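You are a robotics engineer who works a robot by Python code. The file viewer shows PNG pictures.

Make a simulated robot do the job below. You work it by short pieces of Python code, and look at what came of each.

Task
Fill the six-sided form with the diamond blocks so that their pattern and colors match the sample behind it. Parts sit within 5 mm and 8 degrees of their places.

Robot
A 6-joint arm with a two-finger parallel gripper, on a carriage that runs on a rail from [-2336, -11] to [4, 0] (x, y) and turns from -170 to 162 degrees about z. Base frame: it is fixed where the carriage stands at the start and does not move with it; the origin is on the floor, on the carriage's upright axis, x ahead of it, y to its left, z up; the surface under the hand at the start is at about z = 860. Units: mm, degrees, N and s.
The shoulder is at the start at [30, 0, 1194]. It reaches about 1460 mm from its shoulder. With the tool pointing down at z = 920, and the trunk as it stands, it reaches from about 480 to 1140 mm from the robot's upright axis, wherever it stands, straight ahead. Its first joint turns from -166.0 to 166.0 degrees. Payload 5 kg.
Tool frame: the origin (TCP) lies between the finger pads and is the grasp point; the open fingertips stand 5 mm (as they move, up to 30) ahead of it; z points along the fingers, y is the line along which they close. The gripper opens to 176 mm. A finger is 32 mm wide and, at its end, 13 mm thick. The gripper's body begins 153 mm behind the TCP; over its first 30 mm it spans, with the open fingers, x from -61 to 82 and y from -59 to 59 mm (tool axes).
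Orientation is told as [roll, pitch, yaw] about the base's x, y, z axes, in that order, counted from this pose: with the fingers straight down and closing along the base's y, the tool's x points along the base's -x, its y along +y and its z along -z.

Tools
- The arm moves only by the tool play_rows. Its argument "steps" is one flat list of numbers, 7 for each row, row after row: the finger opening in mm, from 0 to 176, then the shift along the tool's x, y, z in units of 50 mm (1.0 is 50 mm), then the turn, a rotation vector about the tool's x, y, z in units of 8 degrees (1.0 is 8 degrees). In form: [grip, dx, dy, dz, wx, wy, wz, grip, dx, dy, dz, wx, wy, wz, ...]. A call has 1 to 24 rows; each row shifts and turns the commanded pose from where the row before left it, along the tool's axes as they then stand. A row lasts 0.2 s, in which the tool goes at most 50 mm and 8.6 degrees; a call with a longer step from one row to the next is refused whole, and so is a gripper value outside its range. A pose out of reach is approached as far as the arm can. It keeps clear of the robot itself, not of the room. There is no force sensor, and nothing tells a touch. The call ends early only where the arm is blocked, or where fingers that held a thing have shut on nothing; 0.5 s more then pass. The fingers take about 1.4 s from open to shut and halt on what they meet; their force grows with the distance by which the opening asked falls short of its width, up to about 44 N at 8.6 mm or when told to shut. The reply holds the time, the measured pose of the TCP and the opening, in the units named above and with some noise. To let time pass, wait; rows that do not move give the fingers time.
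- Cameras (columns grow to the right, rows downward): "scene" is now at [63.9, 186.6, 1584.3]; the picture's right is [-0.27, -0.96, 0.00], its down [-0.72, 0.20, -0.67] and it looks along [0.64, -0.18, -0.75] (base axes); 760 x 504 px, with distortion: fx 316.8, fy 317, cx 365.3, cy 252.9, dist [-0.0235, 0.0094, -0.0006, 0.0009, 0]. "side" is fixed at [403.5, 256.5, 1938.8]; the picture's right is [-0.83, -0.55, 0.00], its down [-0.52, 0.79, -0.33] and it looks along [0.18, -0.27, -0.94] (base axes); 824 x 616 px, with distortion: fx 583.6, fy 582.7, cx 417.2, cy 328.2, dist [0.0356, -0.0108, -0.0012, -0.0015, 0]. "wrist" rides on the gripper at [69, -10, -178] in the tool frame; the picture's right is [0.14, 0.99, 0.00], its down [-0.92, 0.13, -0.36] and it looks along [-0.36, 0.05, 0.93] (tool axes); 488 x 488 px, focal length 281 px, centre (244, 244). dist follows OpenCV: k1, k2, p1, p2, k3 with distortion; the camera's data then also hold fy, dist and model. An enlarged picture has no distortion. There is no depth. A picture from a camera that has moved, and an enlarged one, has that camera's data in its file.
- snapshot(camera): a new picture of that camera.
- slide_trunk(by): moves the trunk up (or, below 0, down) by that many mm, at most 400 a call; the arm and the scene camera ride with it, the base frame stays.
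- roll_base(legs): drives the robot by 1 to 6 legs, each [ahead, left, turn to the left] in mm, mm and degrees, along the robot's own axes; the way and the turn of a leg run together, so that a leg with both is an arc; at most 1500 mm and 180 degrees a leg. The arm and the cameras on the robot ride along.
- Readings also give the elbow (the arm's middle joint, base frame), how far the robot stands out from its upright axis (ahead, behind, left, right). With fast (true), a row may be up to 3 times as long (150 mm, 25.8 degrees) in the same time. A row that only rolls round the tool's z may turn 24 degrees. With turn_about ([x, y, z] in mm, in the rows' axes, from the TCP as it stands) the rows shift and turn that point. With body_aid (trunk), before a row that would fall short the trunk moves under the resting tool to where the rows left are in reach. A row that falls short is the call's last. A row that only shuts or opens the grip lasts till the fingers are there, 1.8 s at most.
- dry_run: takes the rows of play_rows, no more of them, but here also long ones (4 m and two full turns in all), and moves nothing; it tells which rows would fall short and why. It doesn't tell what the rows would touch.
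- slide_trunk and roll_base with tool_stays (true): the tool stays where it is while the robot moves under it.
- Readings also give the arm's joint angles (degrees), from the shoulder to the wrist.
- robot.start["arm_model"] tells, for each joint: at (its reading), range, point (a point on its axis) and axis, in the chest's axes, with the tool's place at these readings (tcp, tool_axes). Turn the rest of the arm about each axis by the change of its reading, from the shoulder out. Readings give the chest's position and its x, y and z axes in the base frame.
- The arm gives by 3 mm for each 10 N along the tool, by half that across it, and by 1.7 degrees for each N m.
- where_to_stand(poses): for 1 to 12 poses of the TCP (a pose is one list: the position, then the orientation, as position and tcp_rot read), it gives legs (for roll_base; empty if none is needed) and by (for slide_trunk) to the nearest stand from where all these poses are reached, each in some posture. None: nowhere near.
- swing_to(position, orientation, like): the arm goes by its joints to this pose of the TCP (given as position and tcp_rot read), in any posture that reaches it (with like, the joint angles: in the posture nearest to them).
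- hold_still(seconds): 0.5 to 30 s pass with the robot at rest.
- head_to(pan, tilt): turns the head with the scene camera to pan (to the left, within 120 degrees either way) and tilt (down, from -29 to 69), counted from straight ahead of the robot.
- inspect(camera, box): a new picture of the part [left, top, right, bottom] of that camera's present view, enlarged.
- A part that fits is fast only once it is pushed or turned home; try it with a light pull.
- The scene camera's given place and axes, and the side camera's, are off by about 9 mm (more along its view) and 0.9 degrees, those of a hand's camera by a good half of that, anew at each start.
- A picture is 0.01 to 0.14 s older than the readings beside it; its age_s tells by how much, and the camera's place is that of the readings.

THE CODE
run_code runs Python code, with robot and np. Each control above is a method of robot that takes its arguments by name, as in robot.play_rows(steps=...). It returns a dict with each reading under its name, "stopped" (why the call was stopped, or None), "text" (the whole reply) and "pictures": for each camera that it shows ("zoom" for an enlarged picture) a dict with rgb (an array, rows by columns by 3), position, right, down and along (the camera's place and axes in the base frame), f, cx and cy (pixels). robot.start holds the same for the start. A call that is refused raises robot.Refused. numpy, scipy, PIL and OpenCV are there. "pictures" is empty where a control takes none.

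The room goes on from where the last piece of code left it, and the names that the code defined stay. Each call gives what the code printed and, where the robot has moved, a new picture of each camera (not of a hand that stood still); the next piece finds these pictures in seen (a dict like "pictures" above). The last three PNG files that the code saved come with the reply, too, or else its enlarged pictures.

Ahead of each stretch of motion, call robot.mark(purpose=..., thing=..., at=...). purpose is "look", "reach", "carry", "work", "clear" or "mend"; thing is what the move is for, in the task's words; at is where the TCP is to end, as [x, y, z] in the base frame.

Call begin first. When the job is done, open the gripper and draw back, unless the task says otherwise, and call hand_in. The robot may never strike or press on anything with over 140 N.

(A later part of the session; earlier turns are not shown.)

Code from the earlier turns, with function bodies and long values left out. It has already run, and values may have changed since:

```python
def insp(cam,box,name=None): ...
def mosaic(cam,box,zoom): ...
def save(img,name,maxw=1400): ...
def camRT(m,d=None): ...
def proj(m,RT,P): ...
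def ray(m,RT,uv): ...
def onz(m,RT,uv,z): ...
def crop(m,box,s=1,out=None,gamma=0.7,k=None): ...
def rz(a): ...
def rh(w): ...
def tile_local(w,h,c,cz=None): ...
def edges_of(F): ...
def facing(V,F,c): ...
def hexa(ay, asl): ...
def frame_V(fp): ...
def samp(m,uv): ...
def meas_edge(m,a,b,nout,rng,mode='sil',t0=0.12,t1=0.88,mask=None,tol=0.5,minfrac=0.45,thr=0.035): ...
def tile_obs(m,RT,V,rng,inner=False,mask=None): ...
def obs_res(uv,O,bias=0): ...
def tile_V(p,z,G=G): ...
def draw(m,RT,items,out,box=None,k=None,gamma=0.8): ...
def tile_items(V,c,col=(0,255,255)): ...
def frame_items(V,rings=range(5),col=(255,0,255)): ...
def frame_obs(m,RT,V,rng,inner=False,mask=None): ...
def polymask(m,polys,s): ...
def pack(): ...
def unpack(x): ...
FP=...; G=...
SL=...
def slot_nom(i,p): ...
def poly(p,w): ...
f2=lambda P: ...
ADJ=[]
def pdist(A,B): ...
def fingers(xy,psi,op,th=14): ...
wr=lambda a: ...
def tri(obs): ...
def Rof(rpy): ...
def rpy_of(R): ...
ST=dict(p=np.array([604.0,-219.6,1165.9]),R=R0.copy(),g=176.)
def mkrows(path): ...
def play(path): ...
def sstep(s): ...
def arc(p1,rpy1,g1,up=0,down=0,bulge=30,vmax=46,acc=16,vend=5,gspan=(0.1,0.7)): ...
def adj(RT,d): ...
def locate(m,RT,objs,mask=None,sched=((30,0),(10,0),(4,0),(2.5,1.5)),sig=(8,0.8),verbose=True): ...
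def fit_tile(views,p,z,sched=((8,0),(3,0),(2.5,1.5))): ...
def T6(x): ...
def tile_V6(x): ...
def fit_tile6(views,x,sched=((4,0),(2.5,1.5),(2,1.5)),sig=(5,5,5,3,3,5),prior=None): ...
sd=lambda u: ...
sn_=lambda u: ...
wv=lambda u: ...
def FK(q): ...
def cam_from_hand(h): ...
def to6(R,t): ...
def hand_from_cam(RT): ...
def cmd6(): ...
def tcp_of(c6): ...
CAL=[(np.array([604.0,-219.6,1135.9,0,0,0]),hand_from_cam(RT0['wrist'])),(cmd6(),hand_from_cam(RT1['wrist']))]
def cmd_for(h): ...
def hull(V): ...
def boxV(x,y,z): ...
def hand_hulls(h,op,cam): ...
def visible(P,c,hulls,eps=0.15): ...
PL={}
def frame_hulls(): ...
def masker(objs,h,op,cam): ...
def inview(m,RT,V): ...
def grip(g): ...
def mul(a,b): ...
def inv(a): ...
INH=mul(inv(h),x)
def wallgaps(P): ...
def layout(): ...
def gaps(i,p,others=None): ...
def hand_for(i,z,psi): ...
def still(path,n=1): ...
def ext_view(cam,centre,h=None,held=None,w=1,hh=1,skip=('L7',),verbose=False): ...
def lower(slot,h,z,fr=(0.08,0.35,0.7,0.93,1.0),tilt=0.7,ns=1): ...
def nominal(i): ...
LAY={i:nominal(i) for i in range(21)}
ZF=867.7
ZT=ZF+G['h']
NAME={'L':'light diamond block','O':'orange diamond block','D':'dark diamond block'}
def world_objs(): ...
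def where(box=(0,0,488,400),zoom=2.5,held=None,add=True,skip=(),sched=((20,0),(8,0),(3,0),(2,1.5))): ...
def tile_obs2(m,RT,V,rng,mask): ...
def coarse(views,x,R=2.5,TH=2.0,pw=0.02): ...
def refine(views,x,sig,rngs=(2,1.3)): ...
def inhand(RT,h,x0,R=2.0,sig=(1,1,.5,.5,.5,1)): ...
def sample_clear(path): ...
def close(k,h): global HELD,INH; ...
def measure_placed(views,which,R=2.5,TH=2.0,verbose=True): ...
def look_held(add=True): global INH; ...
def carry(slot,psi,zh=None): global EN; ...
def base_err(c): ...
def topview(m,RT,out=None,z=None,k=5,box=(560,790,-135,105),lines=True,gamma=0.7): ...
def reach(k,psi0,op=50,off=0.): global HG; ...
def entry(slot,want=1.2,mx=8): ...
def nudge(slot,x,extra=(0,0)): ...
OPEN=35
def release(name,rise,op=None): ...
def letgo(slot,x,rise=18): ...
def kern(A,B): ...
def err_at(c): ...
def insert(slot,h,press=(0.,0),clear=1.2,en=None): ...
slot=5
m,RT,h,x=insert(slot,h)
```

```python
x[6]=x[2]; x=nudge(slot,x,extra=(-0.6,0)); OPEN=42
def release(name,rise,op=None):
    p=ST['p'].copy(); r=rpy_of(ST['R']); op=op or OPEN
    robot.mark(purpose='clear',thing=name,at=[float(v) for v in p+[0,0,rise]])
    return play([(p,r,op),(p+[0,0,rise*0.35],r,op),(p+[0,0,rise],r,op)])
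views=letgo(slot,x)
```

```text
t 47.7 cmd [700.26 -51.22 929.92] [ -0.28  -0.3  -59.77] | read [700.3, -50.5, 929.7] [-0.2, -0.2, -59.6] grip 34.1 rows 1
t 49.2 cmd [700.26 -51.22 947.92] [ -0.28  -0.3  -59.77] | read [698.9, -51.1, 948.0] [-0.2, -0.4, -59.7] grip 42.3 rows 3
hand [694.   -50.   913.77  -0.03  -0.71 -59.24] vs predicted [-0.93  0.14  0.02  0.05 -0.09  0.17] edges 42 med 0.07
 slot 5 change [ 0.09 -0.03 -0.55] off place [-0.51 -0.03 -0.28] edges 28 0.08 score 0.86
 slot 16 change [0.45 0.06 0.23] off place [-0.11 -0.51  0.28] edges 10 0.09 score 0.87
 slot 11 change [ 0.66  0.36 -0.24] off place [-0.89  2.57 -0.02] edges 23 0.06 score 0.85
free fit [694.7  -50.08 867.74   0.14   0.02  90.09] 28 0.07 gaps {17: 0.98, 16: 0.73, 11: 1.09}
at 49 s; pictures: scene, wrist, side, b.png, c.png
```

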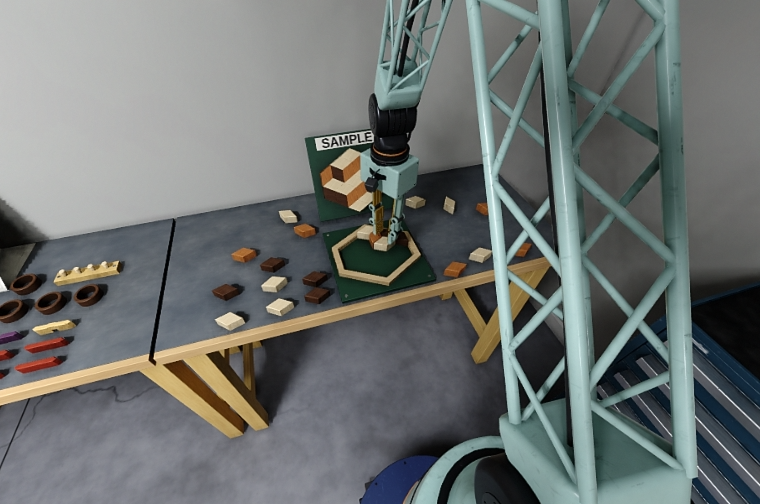

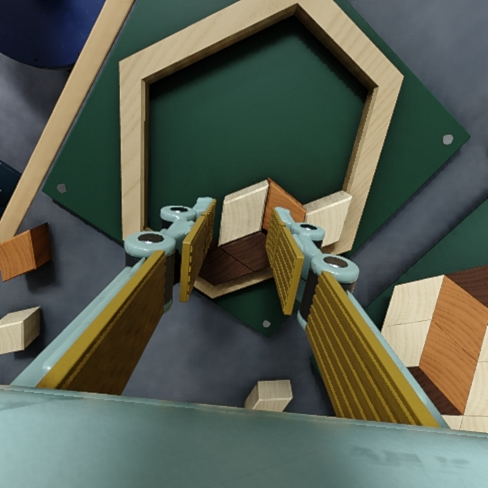

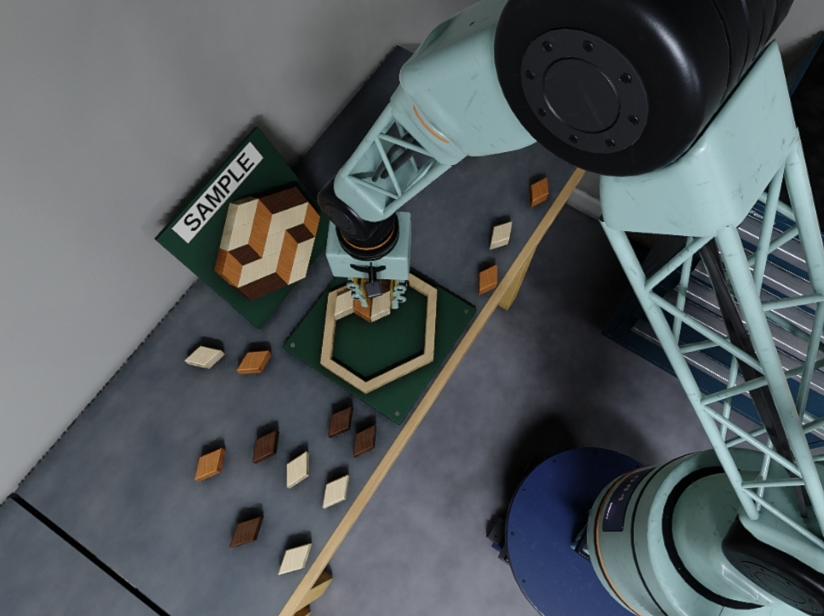

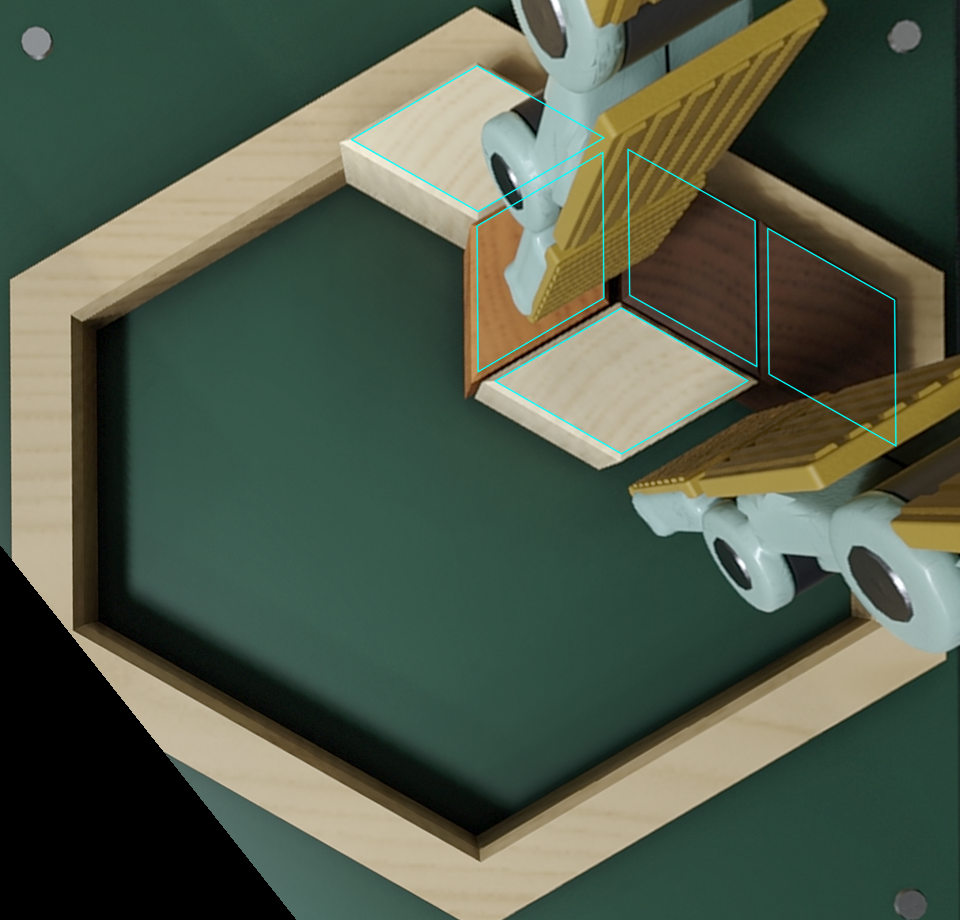

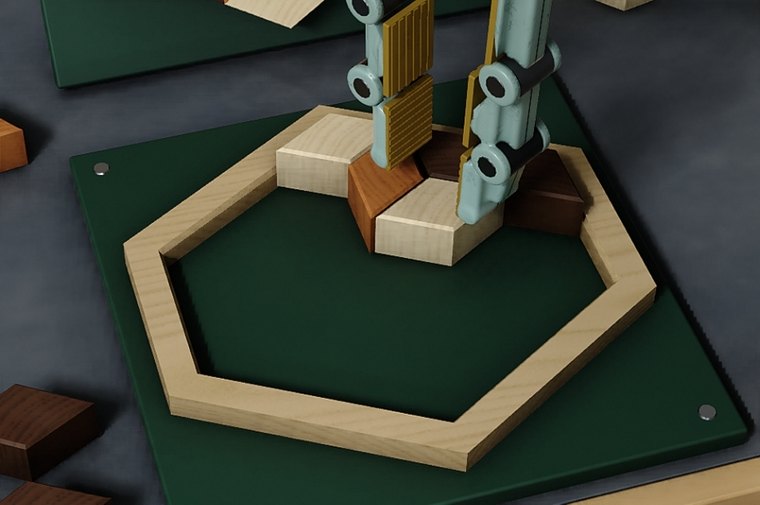

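```python
EDGE={i:{nb[0] for (j,e,n,nb) in ADJ if j==i and nb} for i in range(21)}
BACK={'L':np.array([-0.55,0]),'O':np.array([-0.8,0.45]),'D':np.array([-0.3,0.45])}
def entry(slot,want=1.2,mx=9):
    P=poly(LAY[slot],G['w']); near=[j for j,q in PL.items() if j!=slot and np.linalg.norm(q[:2]-LAY[slot][:2])<80]
    gs=np.arange(-mx,mx+.01,0.2); Dd=np.stack(np.meshgrid(gs,gs,indexing='ij'),-1).reshape(-1,2); g=np.full(len(Dd),want)
    def nrm(A): e=np.roll(A,-1,0)-A; n=np.c_[e[:,1],-e[:,0]]; return n/np.linalg.norm(n,axis=1)[:,None]
    pref=BACK[SL[slot][0]].copy(); worst=-0.3
    for j in near:
        B=poly(PL[j],G['w']); s=[((B-a)@q).min()-Dd@q for a,q in zip(P,nrm(P))]+[((P-a)@q).min()+Dd@q for a,q in zip(B,nrm(B))]
        g=np.minimum(g,np.max(s,0)+(0 if j in EDGE[slot] else 1.0))
        if j in EDGE[slot] and pdist(P,B)<worst: worst=pdist(P,B); pref=(PL[j]-LAY[j])[:2]
    j=np.argmax(g-0.15*np.linalg.norm(Dd-pref,axis=1)); return Dd[j],g[j]
def insert(slot,h,press=(0.1,0),clear=1.1,en=None,back=None):
    global FIN
    en=EN if en is None else np.array(en); press=np.array(press); z0=mul(h,INH)[2]; c0=cmd6(); wander=h-c0-err_at(c0)
    back=BACK[SL[slot][0]] if back is None else np.array(back); FIN=back
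    ht=hand_for(slot,z0,h[5]); d=ht-h
    assert np.abs(d).max()<14 and np.abs(wander).max()<4,d
    P=poly(LAY[slot],G['w']); push=min([pdist(P+back,poly(q,G['w'])) for j,q in PL.items()])<0.15
    if not push: press=back
    zf=ZT+clear+INH[2]; e=en-press; overrim=wallgaps(P+en).min()<0.1; print('push',push,'overrim',overrim)
    if overrim: W=[(z0-1.2,en),(ZT-5,en),(FP[9]+3.5,press+0.8*e),(FP[9]+2.5,press+0.3*e),(FP[9]+1.5,press),(zf+2,press),(zf,back)]
    elif push: W=[(z0-1.2,en),(ZT-4,en),(ZT-12,press+0.85*e),(zf+3,press+0.35*e),(zf+1.5,press),(zf+0.7,press),(zf,back)]
    else: W=[(z0-1.2,en),(ZT-4,en),(ZT-12,press+0.7*e),(zf+2,press+0.2*e),(zf,back)]
    path=[]
    for n,(z,o) in enumerate(W):
        c=c0+d; c[:2]+=o; c[2]=c0[2]+(z-z0)/1.0105; c+=wander*0.5*(n+1)/len(W); path.append((tcp_of(c),c[3:],30))
    play(path); m,RT,h,x=look_held(add=False)
    ob=world_objs(); ob['held']=tile_V6(x); ev=[ext_view(c,[FP[0]+10,FP[1],880],h,tile_V6(x)) for c in ('scene','side')]
    measure_placed([(m,RT,masker(ob,h,34,'wrist'))]+ev,[i for i in PL if np.linalg.norm(PL[i][:2]-x[:2])<80],R=4,TH=5,verbose=False)
    print('off place',x[:2]-LAY[slot][:2],wr(x[5]-LAY[slot][2]).round(2),'z-zf %.2f above floor %.1f'%(x[2]-zf,x[2]-ZF),gaps(slot,tile_V6(x)[:4,:2])); x=np.r_[x,zf]
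    topview(m,RT,'a.png',k=4)
    return m,RT,h,x
def good(slot,x): return np.linalg.norm(x[:2]-LAY[slot][:2]-FIN)<1.2 and abs(x[2]-x[6])<1.5 and np.abs(x[3:5]).max()<1.2
m,RT,h=reach('L2',-60); close('L2',h)
slot=1; m,RT,h,x=carry(slot,-60)
m,RT,h,x=insert(slot,h)
if good(slot,x): views=letgo(slot,x)
```

```text
L2 check [-0.01 -0.02 -0.08] [11, 10] 0.038
psi -52.0 finger clear 16.8 sample clear 93
t 51.9 cmd [648.33 283.42 911.29] [  0.     0.   -52.33] | read [648.3, 284.5, 912.0] [-0.1, 0.0, -52.3] grip 50.5 rows 12
hand [642.14 288.85 876.55   0.06  -0.29 -51.94] vs predicted [ 0.89  0.83  0.03 -0.12  0.09  0.06] edges 51 med 0.08
off the grasp pose [ 0.89  0.83  0.03  0.06 -0.29  0.06] block edges 10
t 53.1 cmd [648.33 283.42 911.29] [  0.     0.   -52.33] | read [648.1, 284.4, 912.5] [0.0, 0.1, -52.3] grip 34.0 rows 1
hand [642.03 288.81 877.17   0.14  -0.25 -51.93] vs predicted [0.37 0.41 0.64 0.01 0.09 0.04] edges 40 med 0.09
held [642.13 288.58 855.51   0.07   0.    97.91] edges 11 0.07
in hand [  0.14  -0.11 -21.66   0.31  -0.15 149.84]
entry offset [-0.6  2. ] gap 1.2
t 55.7 cmd [739.39  19.67 953.87] [ -0.01   0.06 -59.83] | read [740.2, 19.4, 953.5] [-0.1, 0.0, -59.9] grip 34.0 rows 12
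hand [735.69  20.33 920.18   0.09  -0.22 -59.47] vs predicted [ 1.43 -1.71  0.37 -0.11  0.07 -0.02] edges 36 med 0.07
held [735.72  20.07 898.43   0.22  -0.01  90.38] edges 10 0.06
in-hand change [ 0.01 -0.03 -0.09  0.09 -0.    0.02]
off entry [ 1.36 -1.73] -0.01 {0: -0.71, 11: 0.51, 'w0': -0.69}
push True overrim True
t 57.3 cmd [738.55  18.64 929.86] [  0.13  -0.03 -59.83] | read [738.7, 19.4, 930.1] [0.1, -0.1, -59.8] grip 34.0 rows 7
hand [734.6   20.83 895.73   0.23  -0.48 -59.47] vs predicted [ 0.95  0.02  0.18 -0.08 -0.11 -0.01] edges 36 med 0.08
held [734.73  20.53 873.97  -0.06   0.11  90.38] edges 10 0.08
in-hand change [-0.01  0.01 -0.02 -0.02 -0.03 -0.01]
 slot 0 change [-0.12  0.3   0.09] off place [-0.28  0.9   0.08] edges 9 0.13 score 0.88
 slot 11 change [-0.72  0.06  1.85] off place [-1.61  2.63  1.83] edges 15 0.29 score 0.82
off place [-0.23  0.73] -0.01 z-zf -0.03 above floor 6.3 {0: 0.08, 11: 0.71, 'w0': -0.08}
t 58.6 cmd [738.55  18.64 947.86] [  0.13  -0.03 -59.83] | read [738.9, 19.4, 945.7] [0.2, -0.2, -59.8] grip 42.5 rows 3
hand [734.49  19.92 913.15   0.37  -0.56 -59.47] vs predicted [ 0.83 -0.9  -0.61  0.05 -0.19 -0.02] edges 37 med 0.07
 slot 1 change [ 0.   -0.25  0.07] off place [-0.23  0.48  0.06] edges 24 0.08 score 0.84
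 slot 0 change [ 0.27 -0.84  0.13] off place [-0.    0.06  0.21] edges 10 0.08 score 0.82
 slot 11 change [ 0.15 -0.44 -0.67] off place [-1.46  2.19  1.17] edges 18 0.2 score 0.83
free fit [734.69  20.31 867.77   0.07  -0.06  90.46] 24 0.06 gaps {0: 0.56, 11: 0.63, 'w0': 0.04}
at 59 s; pictures: scene, wrist, side, a.png, b.png, c.png
```

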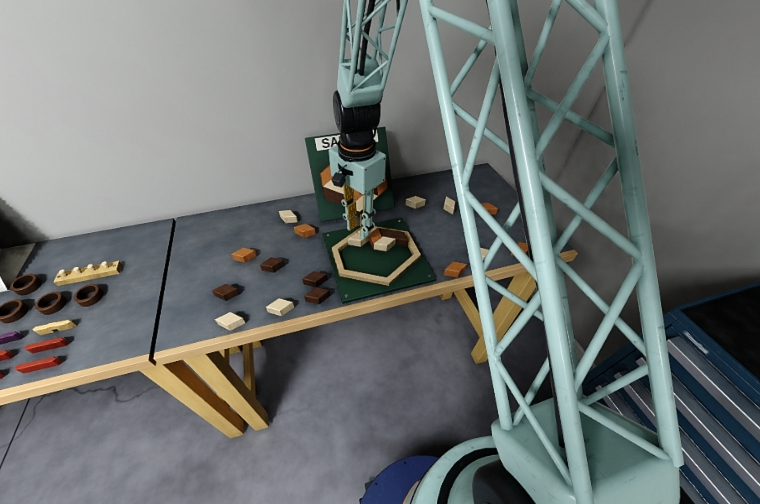

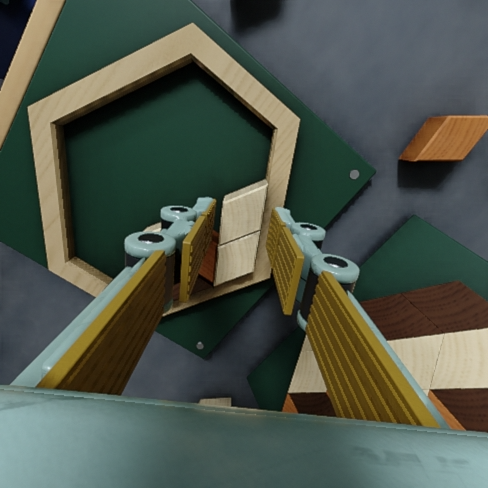

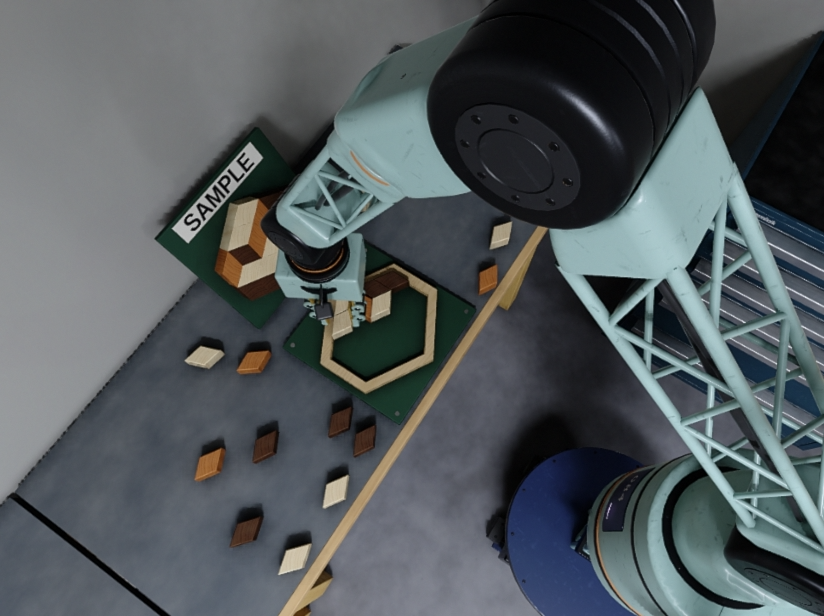

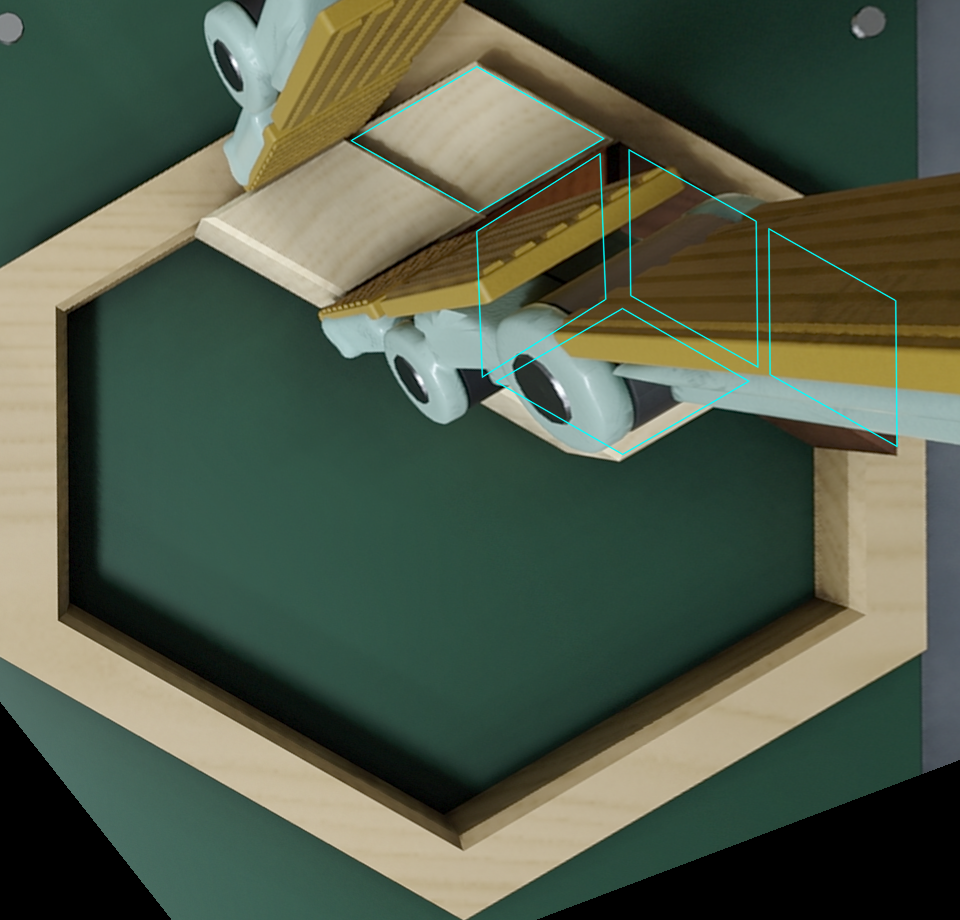

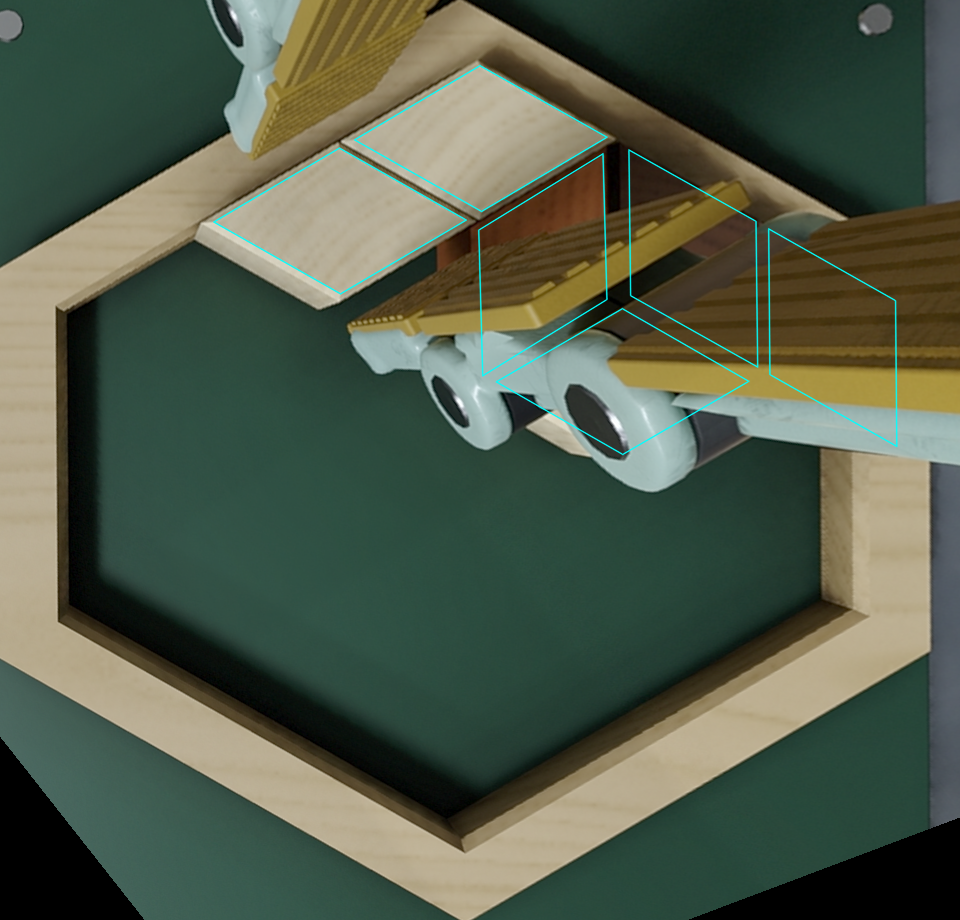

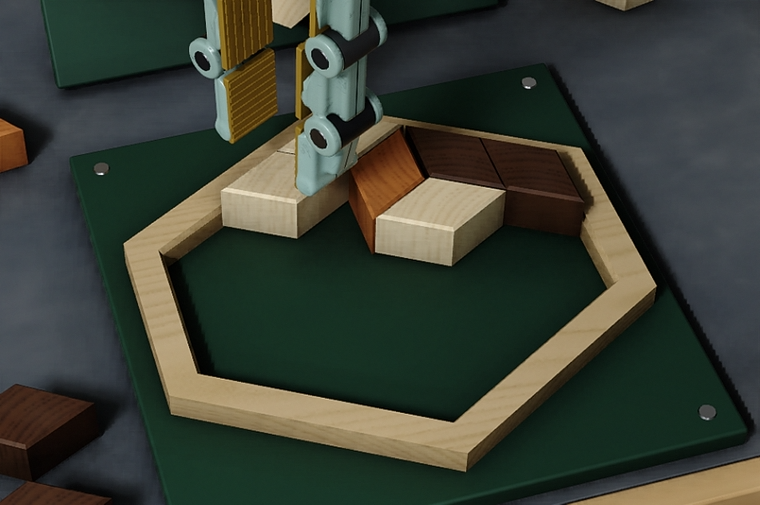

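```python
def survey(extra=(),show=True):
    h=cmd6()+err_at(cmd6()); ev=[ext_view(c,[FP[0],FP[1],885],h) for c in ('scene','side')]+list(extra)
    measure_placed(ev,list(PL),R=1.5,TH=2.5,verbose=False); out=[]
    for i in PL:
        x6,n,e=refine([(a,b,k_(i,b)) for a,b,k_ in ev],[*PL[i][:2],ZF,0,0,PL[i][2]],(1,1,.7,1,1,1))
        if abs(x6[2]-ZF)>0.4 or np.abs(x6[3:5]).max()>0.7: print(' !! slot',i,'dz %.2f'%(x6[2]-ZF),x6[3:5],n,e)
        d=PL[i]-LAY[i]; out.append('%d:(%.1f %.1f %.1f)'%(i,*d))
    print(' '.join(out))
    if show: topview(*ev[1][:2],'s.png',k=4)
    return ev
m,RT,h=reach('O1',-80); close('O1',h); ev=survey()
slot=10; m,RT,h,x=carry(slot,0)
m,RT,h,x=insert(slot,h,press=(0.2,-0.2))
if good(slot,x): views=letgo(slot,x)
```

```text
O1 check [-0.01 -0.06  0.  ] [11, 13] 0.04
psi -81.6 finger clear 25.4 sample clear 9
Traceback (most recent call last):
  File "code33", line 12, in <module>
    m,RT,h=reach('O1',-80); close('O1',h); ev=survey()
           ~~~~~^^^^^^^^^^
  File "code25", line 10, in reach
    path=arc(tcp_of(c),c[3:],op,up=0.01,down=18,bulge=28); scl=sample_clear(path); print('psi %.1f finger clear %.1f sample clear %.0f'%(psi,cl,scl)); assert cl>1.5 and scl>15
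                                                                                                                                                              ^^^^^^^^^^^^^^^^^
AssertionError
at 59 s; pictures: 459_zoom.png, 460_zoom.png
```

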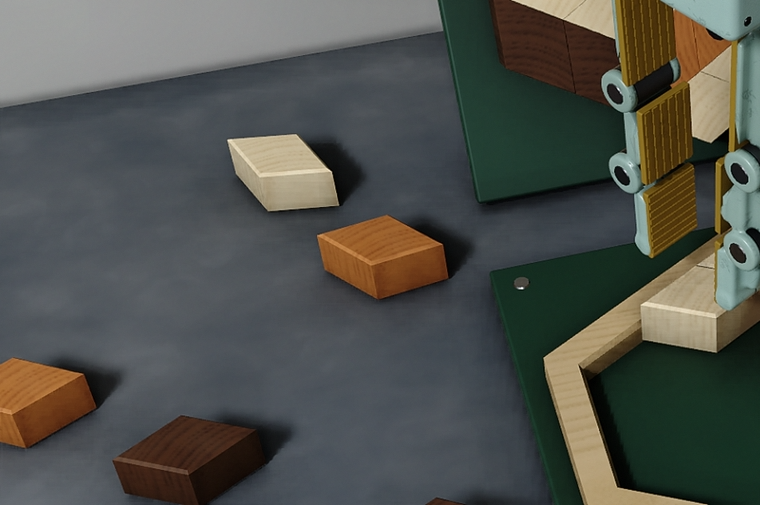

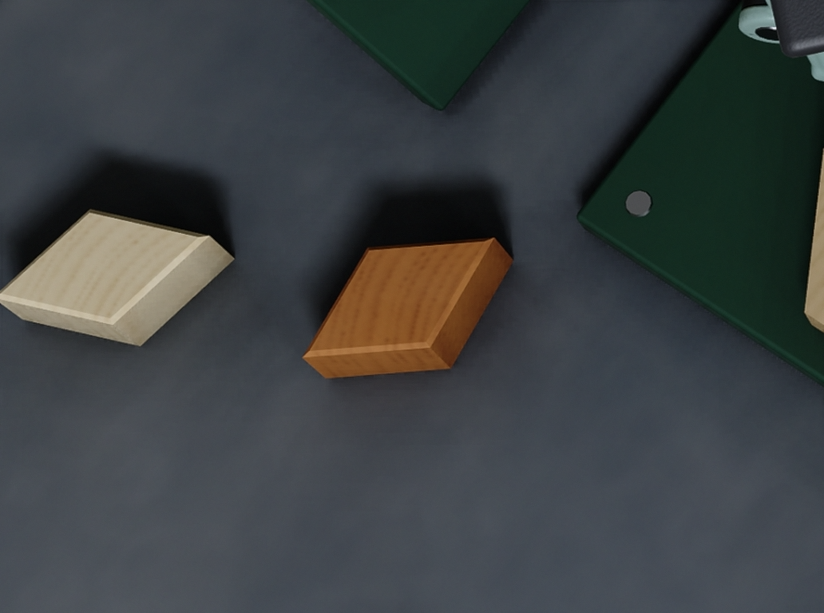

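```python
SAMPLE=hull(np.array([[866,119,856],[866,-149,856],[1003,119,1095],[1003,-149,1095],[1040,119,1090],[1040,-149,1090],[1040,119,856],[1040,-149,856],
  [848,-14,887],[880,93,938],[880,-121,938],[920,93,1012],[920,-121,1012],[954,-14,1062]],float))
HP=np.vstack([boxV((-17,17),(-41,41),(0,)),boxV((-20,20),(-57,57),(32,75,115,150,183)),boxV((-95,-45,0,30,61),(-60,-30,0,30,60),(183,210,240,280))])
m,RT,h=reach('O1',-80); close('O1',h); ev=survey()
slot=10; m,RT,h,x=carry(slot,0)
m,RT,h,x=insert(slot,h,press=(0.2,-0.2))
if good(slot,x): views=letgo(slot,x)
```

```text
O1 check [-0.01 -0.06  0.  ] [11, 13] 0.044
psi -81.6 finger clear 25.4 sample clear 36
t 60.9 cmd [836.96 171.2  911.13] [  0.     0.   -82.02] | read [836.4, 172.8, 910.5] [-0.2, 0.1, -82.1] grip 50.4 rows 9
hand [833.04 176.38 875.27  -0.08  -0.13 -81.61] vs predicted [ 0.25  1.09 -1.25 -0.28  0.26  0.02] edges 31 med 0.05
off the grasp pose [ 0.25  1.09 -1.25 -0.08 -0.13  0.02] block edges 8
t 61.7 cmd [836.76 170.33 912.13] [  0.     0.   -82.02] | read [836.2, 171.8, 909.9] [-0.2, 0.1, -82.1] grip 34.2 rows 2
hand [833.27 175.03 875.37   0.14  -0.14 -81.49] vs predicted [ 0.61  0.3  -1.79  0.02  0.18  0.13] edges 21 med 0.08
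held [833.34 174.98 855.12  -0.13  -0.23  68.16] edges 11 0.07
in hand [  0.01   0.02 -20.25   0.06  -0.28 149.65]
 slot 17 change [0.53 0.68 0.9 ] off place [0.55 0.35 1.01] edges 5 0.08 score 0.35
 !! slot 11 dz 0.25 [ 0.41 -0.74] 9 0.06
0:(0.1 -0.2 0.1) 17:(0.6 0.4 1.0) 16:(-0.2 -0.4 0.1) 11:(-1.5 2.2 1.0) 5:(-0.5 -0.0 -0.2) 1:(-0.2 0.5 0.1)
entry offset [-3.   3.4] gap 1.179766183414571
t 65.2 cmd [707.12   3.87 952.42] [-0.28  0.08  0.36] | read [707.4, 3.5, 952.3] [-0.4, 0.1, 0.3] grip 34.2 rows 16
hand [702.05   5.04 918.    -0.27  -0.16   0.62] vs predicted [ 0.21 -0.57 -0.4  -0.18  0.11 -0.12] edges 42 med 0.08
held [702.12   4.96 897.72   0.26  -0.02 150.27] edges 10 0.05
in-hand change [ 0.01 -0.01 -0.03  0.04 -0.02 -0.  ]
off entry [ 0.18 -0.65] -0.12 {0: 4.41, 11: 0.62, 5: 3.19, 1: 1.34}
push True overrim False
t 66.9 cmd [709.12   1.2  930.25] [-0.14 -0.03  0.44] | read [709.0, 0.5, 930.0] [0.0, -0.1, 0.2] grip 34.2 rows 7
hand [704.2    2.82 895.49   0.16  -0.33   0.6 ] vs predicted [ 0.23 -0.04 -0.38  0.15  0.02 -0.18] edges 40 med 0.08
held [704.34   2.89 875.2   -0.22  -0.1  150.26] edges 10 0.04
in-hand change [ 0.01  0.01 -0.01 -0.02 -0.01  0.  ]
 slot 11 change [ 0.58 -2.32 -0.9 ] off place [-1.5   2.18  0.98] edges 3 0.07 score 0.94
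 slot 1 change [0.55 0.06 1.2 ] off place [0.35 0.56 1.31] edges 12 0.13 score 0.87
off place [-0.61  0.69] -0.13 z-zf -0.27 above floor 7.5 {0: 1.15, 11: -1.49, 5: 1.22, 1: 0.77}
t 68.2 cmd [709.12   1.2  948.25] [-0.14 -0.03  0.44] | read [709.5, 1.5, 946.8] [0.0, -0.2, 0.2] grip 42.1 rows 3
hand [703.99   2.73 913.18   0.21  -0.39   0.61] vs predicted [ 0.02 -0.13 -0.9   0.2  -0.04 -0.17] edges 43 med 0.08
 slot 10 change [-0.18 -0.13  0.59] off place [-0.79  0.56  0.46] edges 25 0.06 score 0.80
 slot 11 change [-0.58  0.02  0.61] off place [-2.08  2.2   1.59] edges 7 0.3 score 0.90
 slot 1 change [-0.51 -0.05 -1.2 ] off place [-0.15  0.51  0.11] edges 18 0.07 score 0.87
free fit [704.15   2.78 867.76   0.01   0.01 -29.13] 25 0.06 gaps {0: 1.32, 11: -1.45, 5: 0.99, 1: 0.6}
at 68 s; pictures: scene, wrist, side, a.png, b.png, c.png
```

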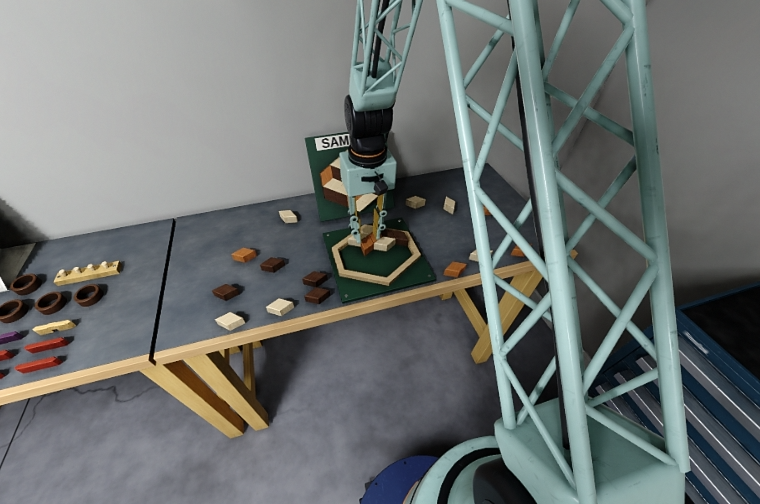

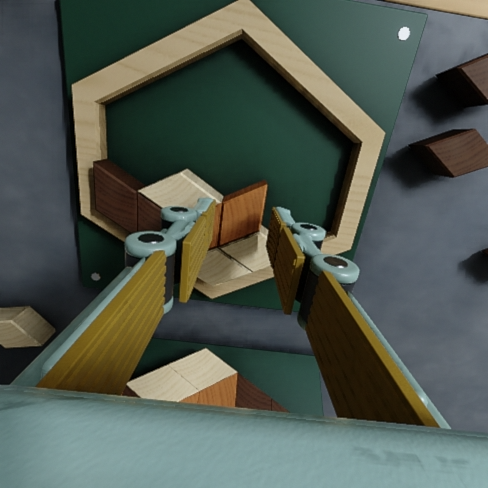

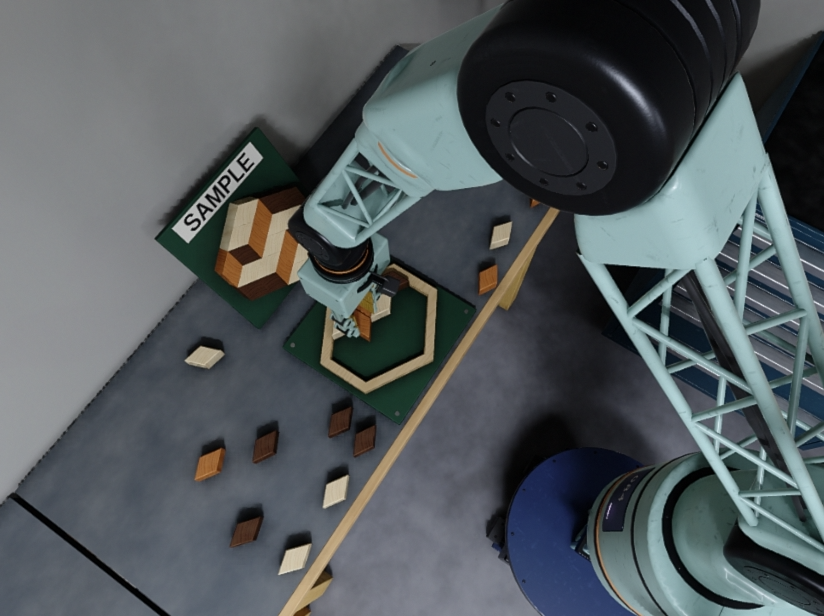

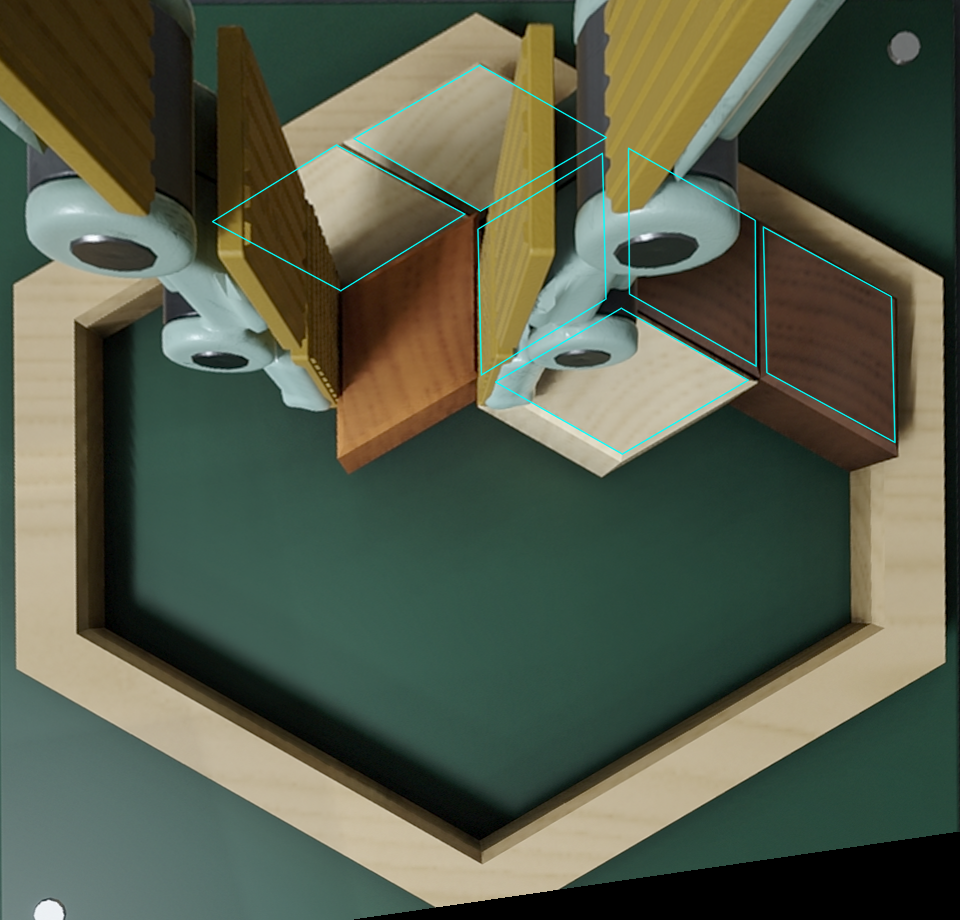

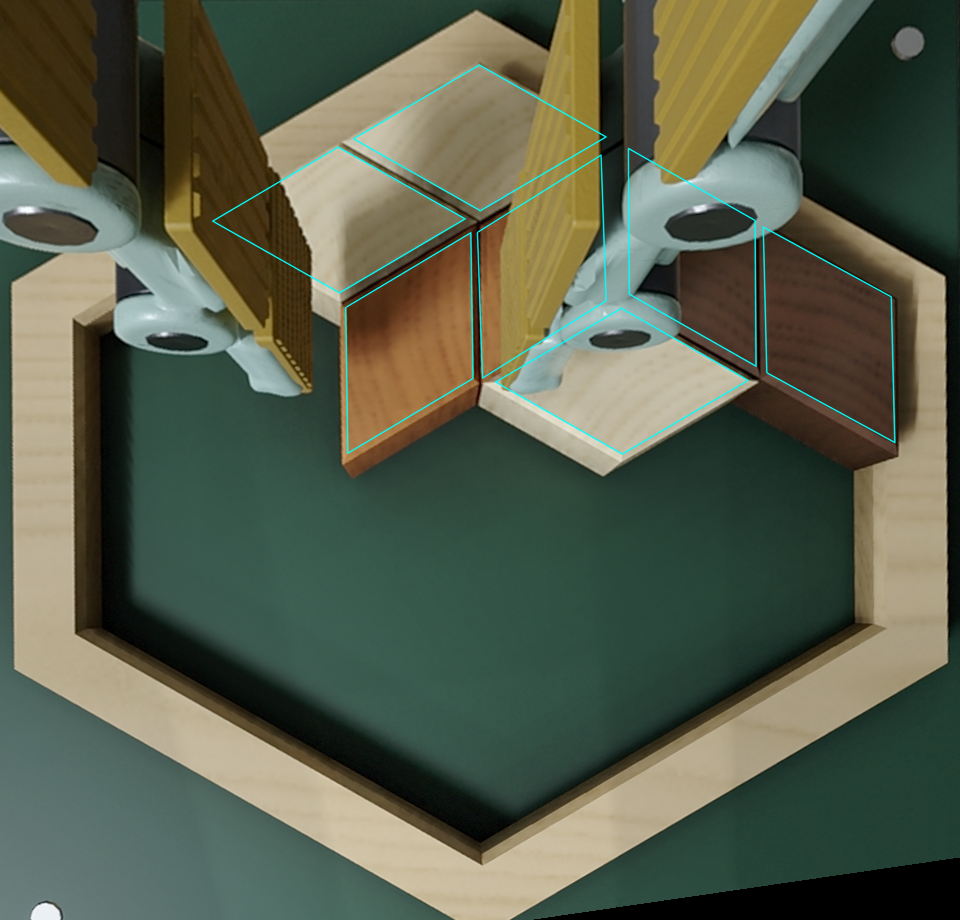

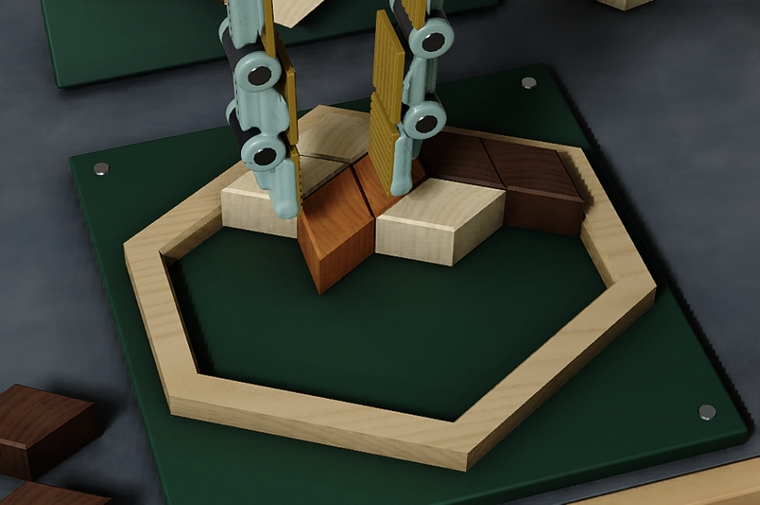

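```python
PL[11]=LAY[11]+[-0.6,-0.1,0]; PL[17]=LAY[17]+[0,-0.25,0.1]
def measure_placed(views,which,R=2.5,TH=2.0,verbose=True):
    for i in which:
        best=None
        for p0 in ([PL[i],LAY[i]] if np.linalg.norm((PL[i]-LAY[i])[:2])>1.2 else [PL[i]]):
            v=[(a,b,k_(i,b)) for a,b,k_ in views]; x0=np.array([*p0[:2],ZF,0,0,p0[2]])
            x,s,c=coarse(v,x0,R=R,TH=TH); x,n,e=refine(v,x,(1,1,.05,.03,.03,1)); q=n*s/(1+(e/0.15)**2)
            if best is None or q>best[0]: best=(q,x,n,e,s)
        q,x,n,e,s=best; d=x[[0,1,5]]-PL[i]; ok=n>=8 and s>0.5 and e<0.125
        if ok: PL[i]=x[[0,1,5]]
        if verbose or (ok and np.abs(d).max()>0.4): print(' slot',i,'change',d,'off place',PL[i]-LAY[i],'edges',n,e,'score %.2f'%s,'' if ok else 'NOT TAKEN')
def do(k,psi0,sl,psi1,op=50,**kw):
    global m,RT,h,x,slot,views
    slot=sl; m,RT,h=reach(k,psi0,op); close(k,h); survey(show=False)
    m,RT,h,x=carry(slot,psi1)
    ob=world_objs(); ob['held']=tile_V6(x)
    m,RT,h,x=insert(slot,h,**kw)
    if good(slot,x): views=letgo(slot,x)
    else: print('NOT RELEASED')
do('L6',27,6,-60)
```

```text
L6 check [-0.03  0.02 -0.04] [10, 0] 0.095
psi 27.3 finger clear 52.1 sample clear 99
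t 71.0 cmd [ 825.12 -329.2   911.13] [ 0.    0.   27.03] | read [823.2, -330.1, 911.8] [0.0, 0.0, 27.1] grip 50.4 rows 12
hand [ 821.58 -331.9   876.9     0.31   -0.33   27.44] vs predicted [-0.44 -1.25  0.38  0.08 -0.02  0.09] edges 20 med 0.04
off the grasp pose [-0.44 -1.25  0.38  0.31 -0.33  0.09] block edges 10
t 71.9 cmd [ 825.12 -329.2   911.13] [ 0.    0.   27.03] | read [823.2, -329.9, 911.3] [0.0, 0.0, 27.1] grip 34.2 rows 1
hand [ 821.49 -331.69  876.56    0.24   -0.41   27.5 ] vs predicted [-0.33 -0.46 -0.13 -0.03 -0.09  0.1 ] edges 10 med 0.03
held [ 822.2  -331.27  855.54   -0.18   -0.07  177.22] edges 11 0.02
in hand [  0.68  -0.05 -21.03   0.24  -0.31 149.72]
 slot 11 change [-0.6   0.16 -0.03] off place [-1.2   0.06 -0.03] edges 14 0.06 score 0.84 
0:(-0.0 0.0 0.1) 17:(-0.0 -0.3 0.1) 16:(-0.2 -0.5 0.2) 11:(-1.2 0.1 -0.0) 5:(-0.7 -0.2 -0.1) 1:(-0.2 0.5 0.0) 10:(-0.8 0.6 0.5)
entry offset [-1.6 -0.6] gap 1.2
t 75.6 cmd [678.75 -85.52 953.34] [ -0.13  -0.08 -59.68] | read [677.2, -85.4, 954.3] [0.1, 0.0, -59.7] grip 34.2 rows 17
hand [672.75 -85.5  919.36   0.18  -0.38 -59.31] vs predicted [-0.66 -0.64  0.18  0.13  0.01  0.02] edges 36 med 0.07
held [673.15 -86.17 898.41  -0.05  -0.14  90.45] edges 11 0.07
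in-hand change [-0.03 -0.02  0.08  0.06 -0.06  0.04]
off entry [-0.66 -0.59] 0.06 {17: 1.78, 16: 2.48, 5: 2.11, 'w4': 0.23}
push True overrim False
t 77.2 cmd [680.16 -84.52 930.06] [ -0.18  -0.17 -59.73] | read [681.0, -85.3, 928.5] [0.1, 0.0, -59.7] grip 34.2 rows 7
hand [675.62 -84.16 894.95   0.2   -0.36 -59.28] vs predicted [ 0.83 -0.19 -0.67  0.19  0.11  0.1 ] edges 33 med 0.07
held [676.02 -84.8  874.05  -0.08  -0.18  90.48] edges 10 0.08
in-hand change [-0.02  0.01  0.04 -0.02 -0.02  0.  ]
 slot 11 change [1.35 0.79 0.03] off place [ 0.15  0.85 -0.01] edges 16 0.06 score 0.81 
 slot 5 change [1.33 0.73 0.02] off place [ 0.67  0.57 -0.03] edges 18 0.06 score 0.85 
off place [0.61 0.18] 0.09 z-zf -0.75 above floor 6.3 {17: -0.04, 16: 0.03, 5: 0.47, 'w4': 1.57}
t 78.6 cmd [680.16 -84.52 948.06] [ -0.18  -0.17 -59.73] | read [679.8, -84.2, 947.6] [-0.1, -0.2, -59.7] grip 42.4 rows 3
hand [674.78 -83.85 913.69   0.11  -0.6  -59.33] vs predicted [-0.01  0.1  -0.14  0.1  -0.12  0.05] edges 36 med 0.06
 slot 6 change [-0.45 -0.22 -0.18] off place [ 0.17 -0.04 -0.09] edges 26 0.12 score 0.86 
 slot 16 change [1.08 2.12 0.24] off place [0.9  1.58 0.44] edges 8 0.04 score 0.88 
free fit [675.51 -85.05 867.75   0.16   0.1   90.27] 26 0.09 gaps {17: 0.24, 16: 1.84, 5: 0.95, 'w4': 1.35}
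at 79 s; pictures: scene, wrist, side, a.png, b.png, c.png
```

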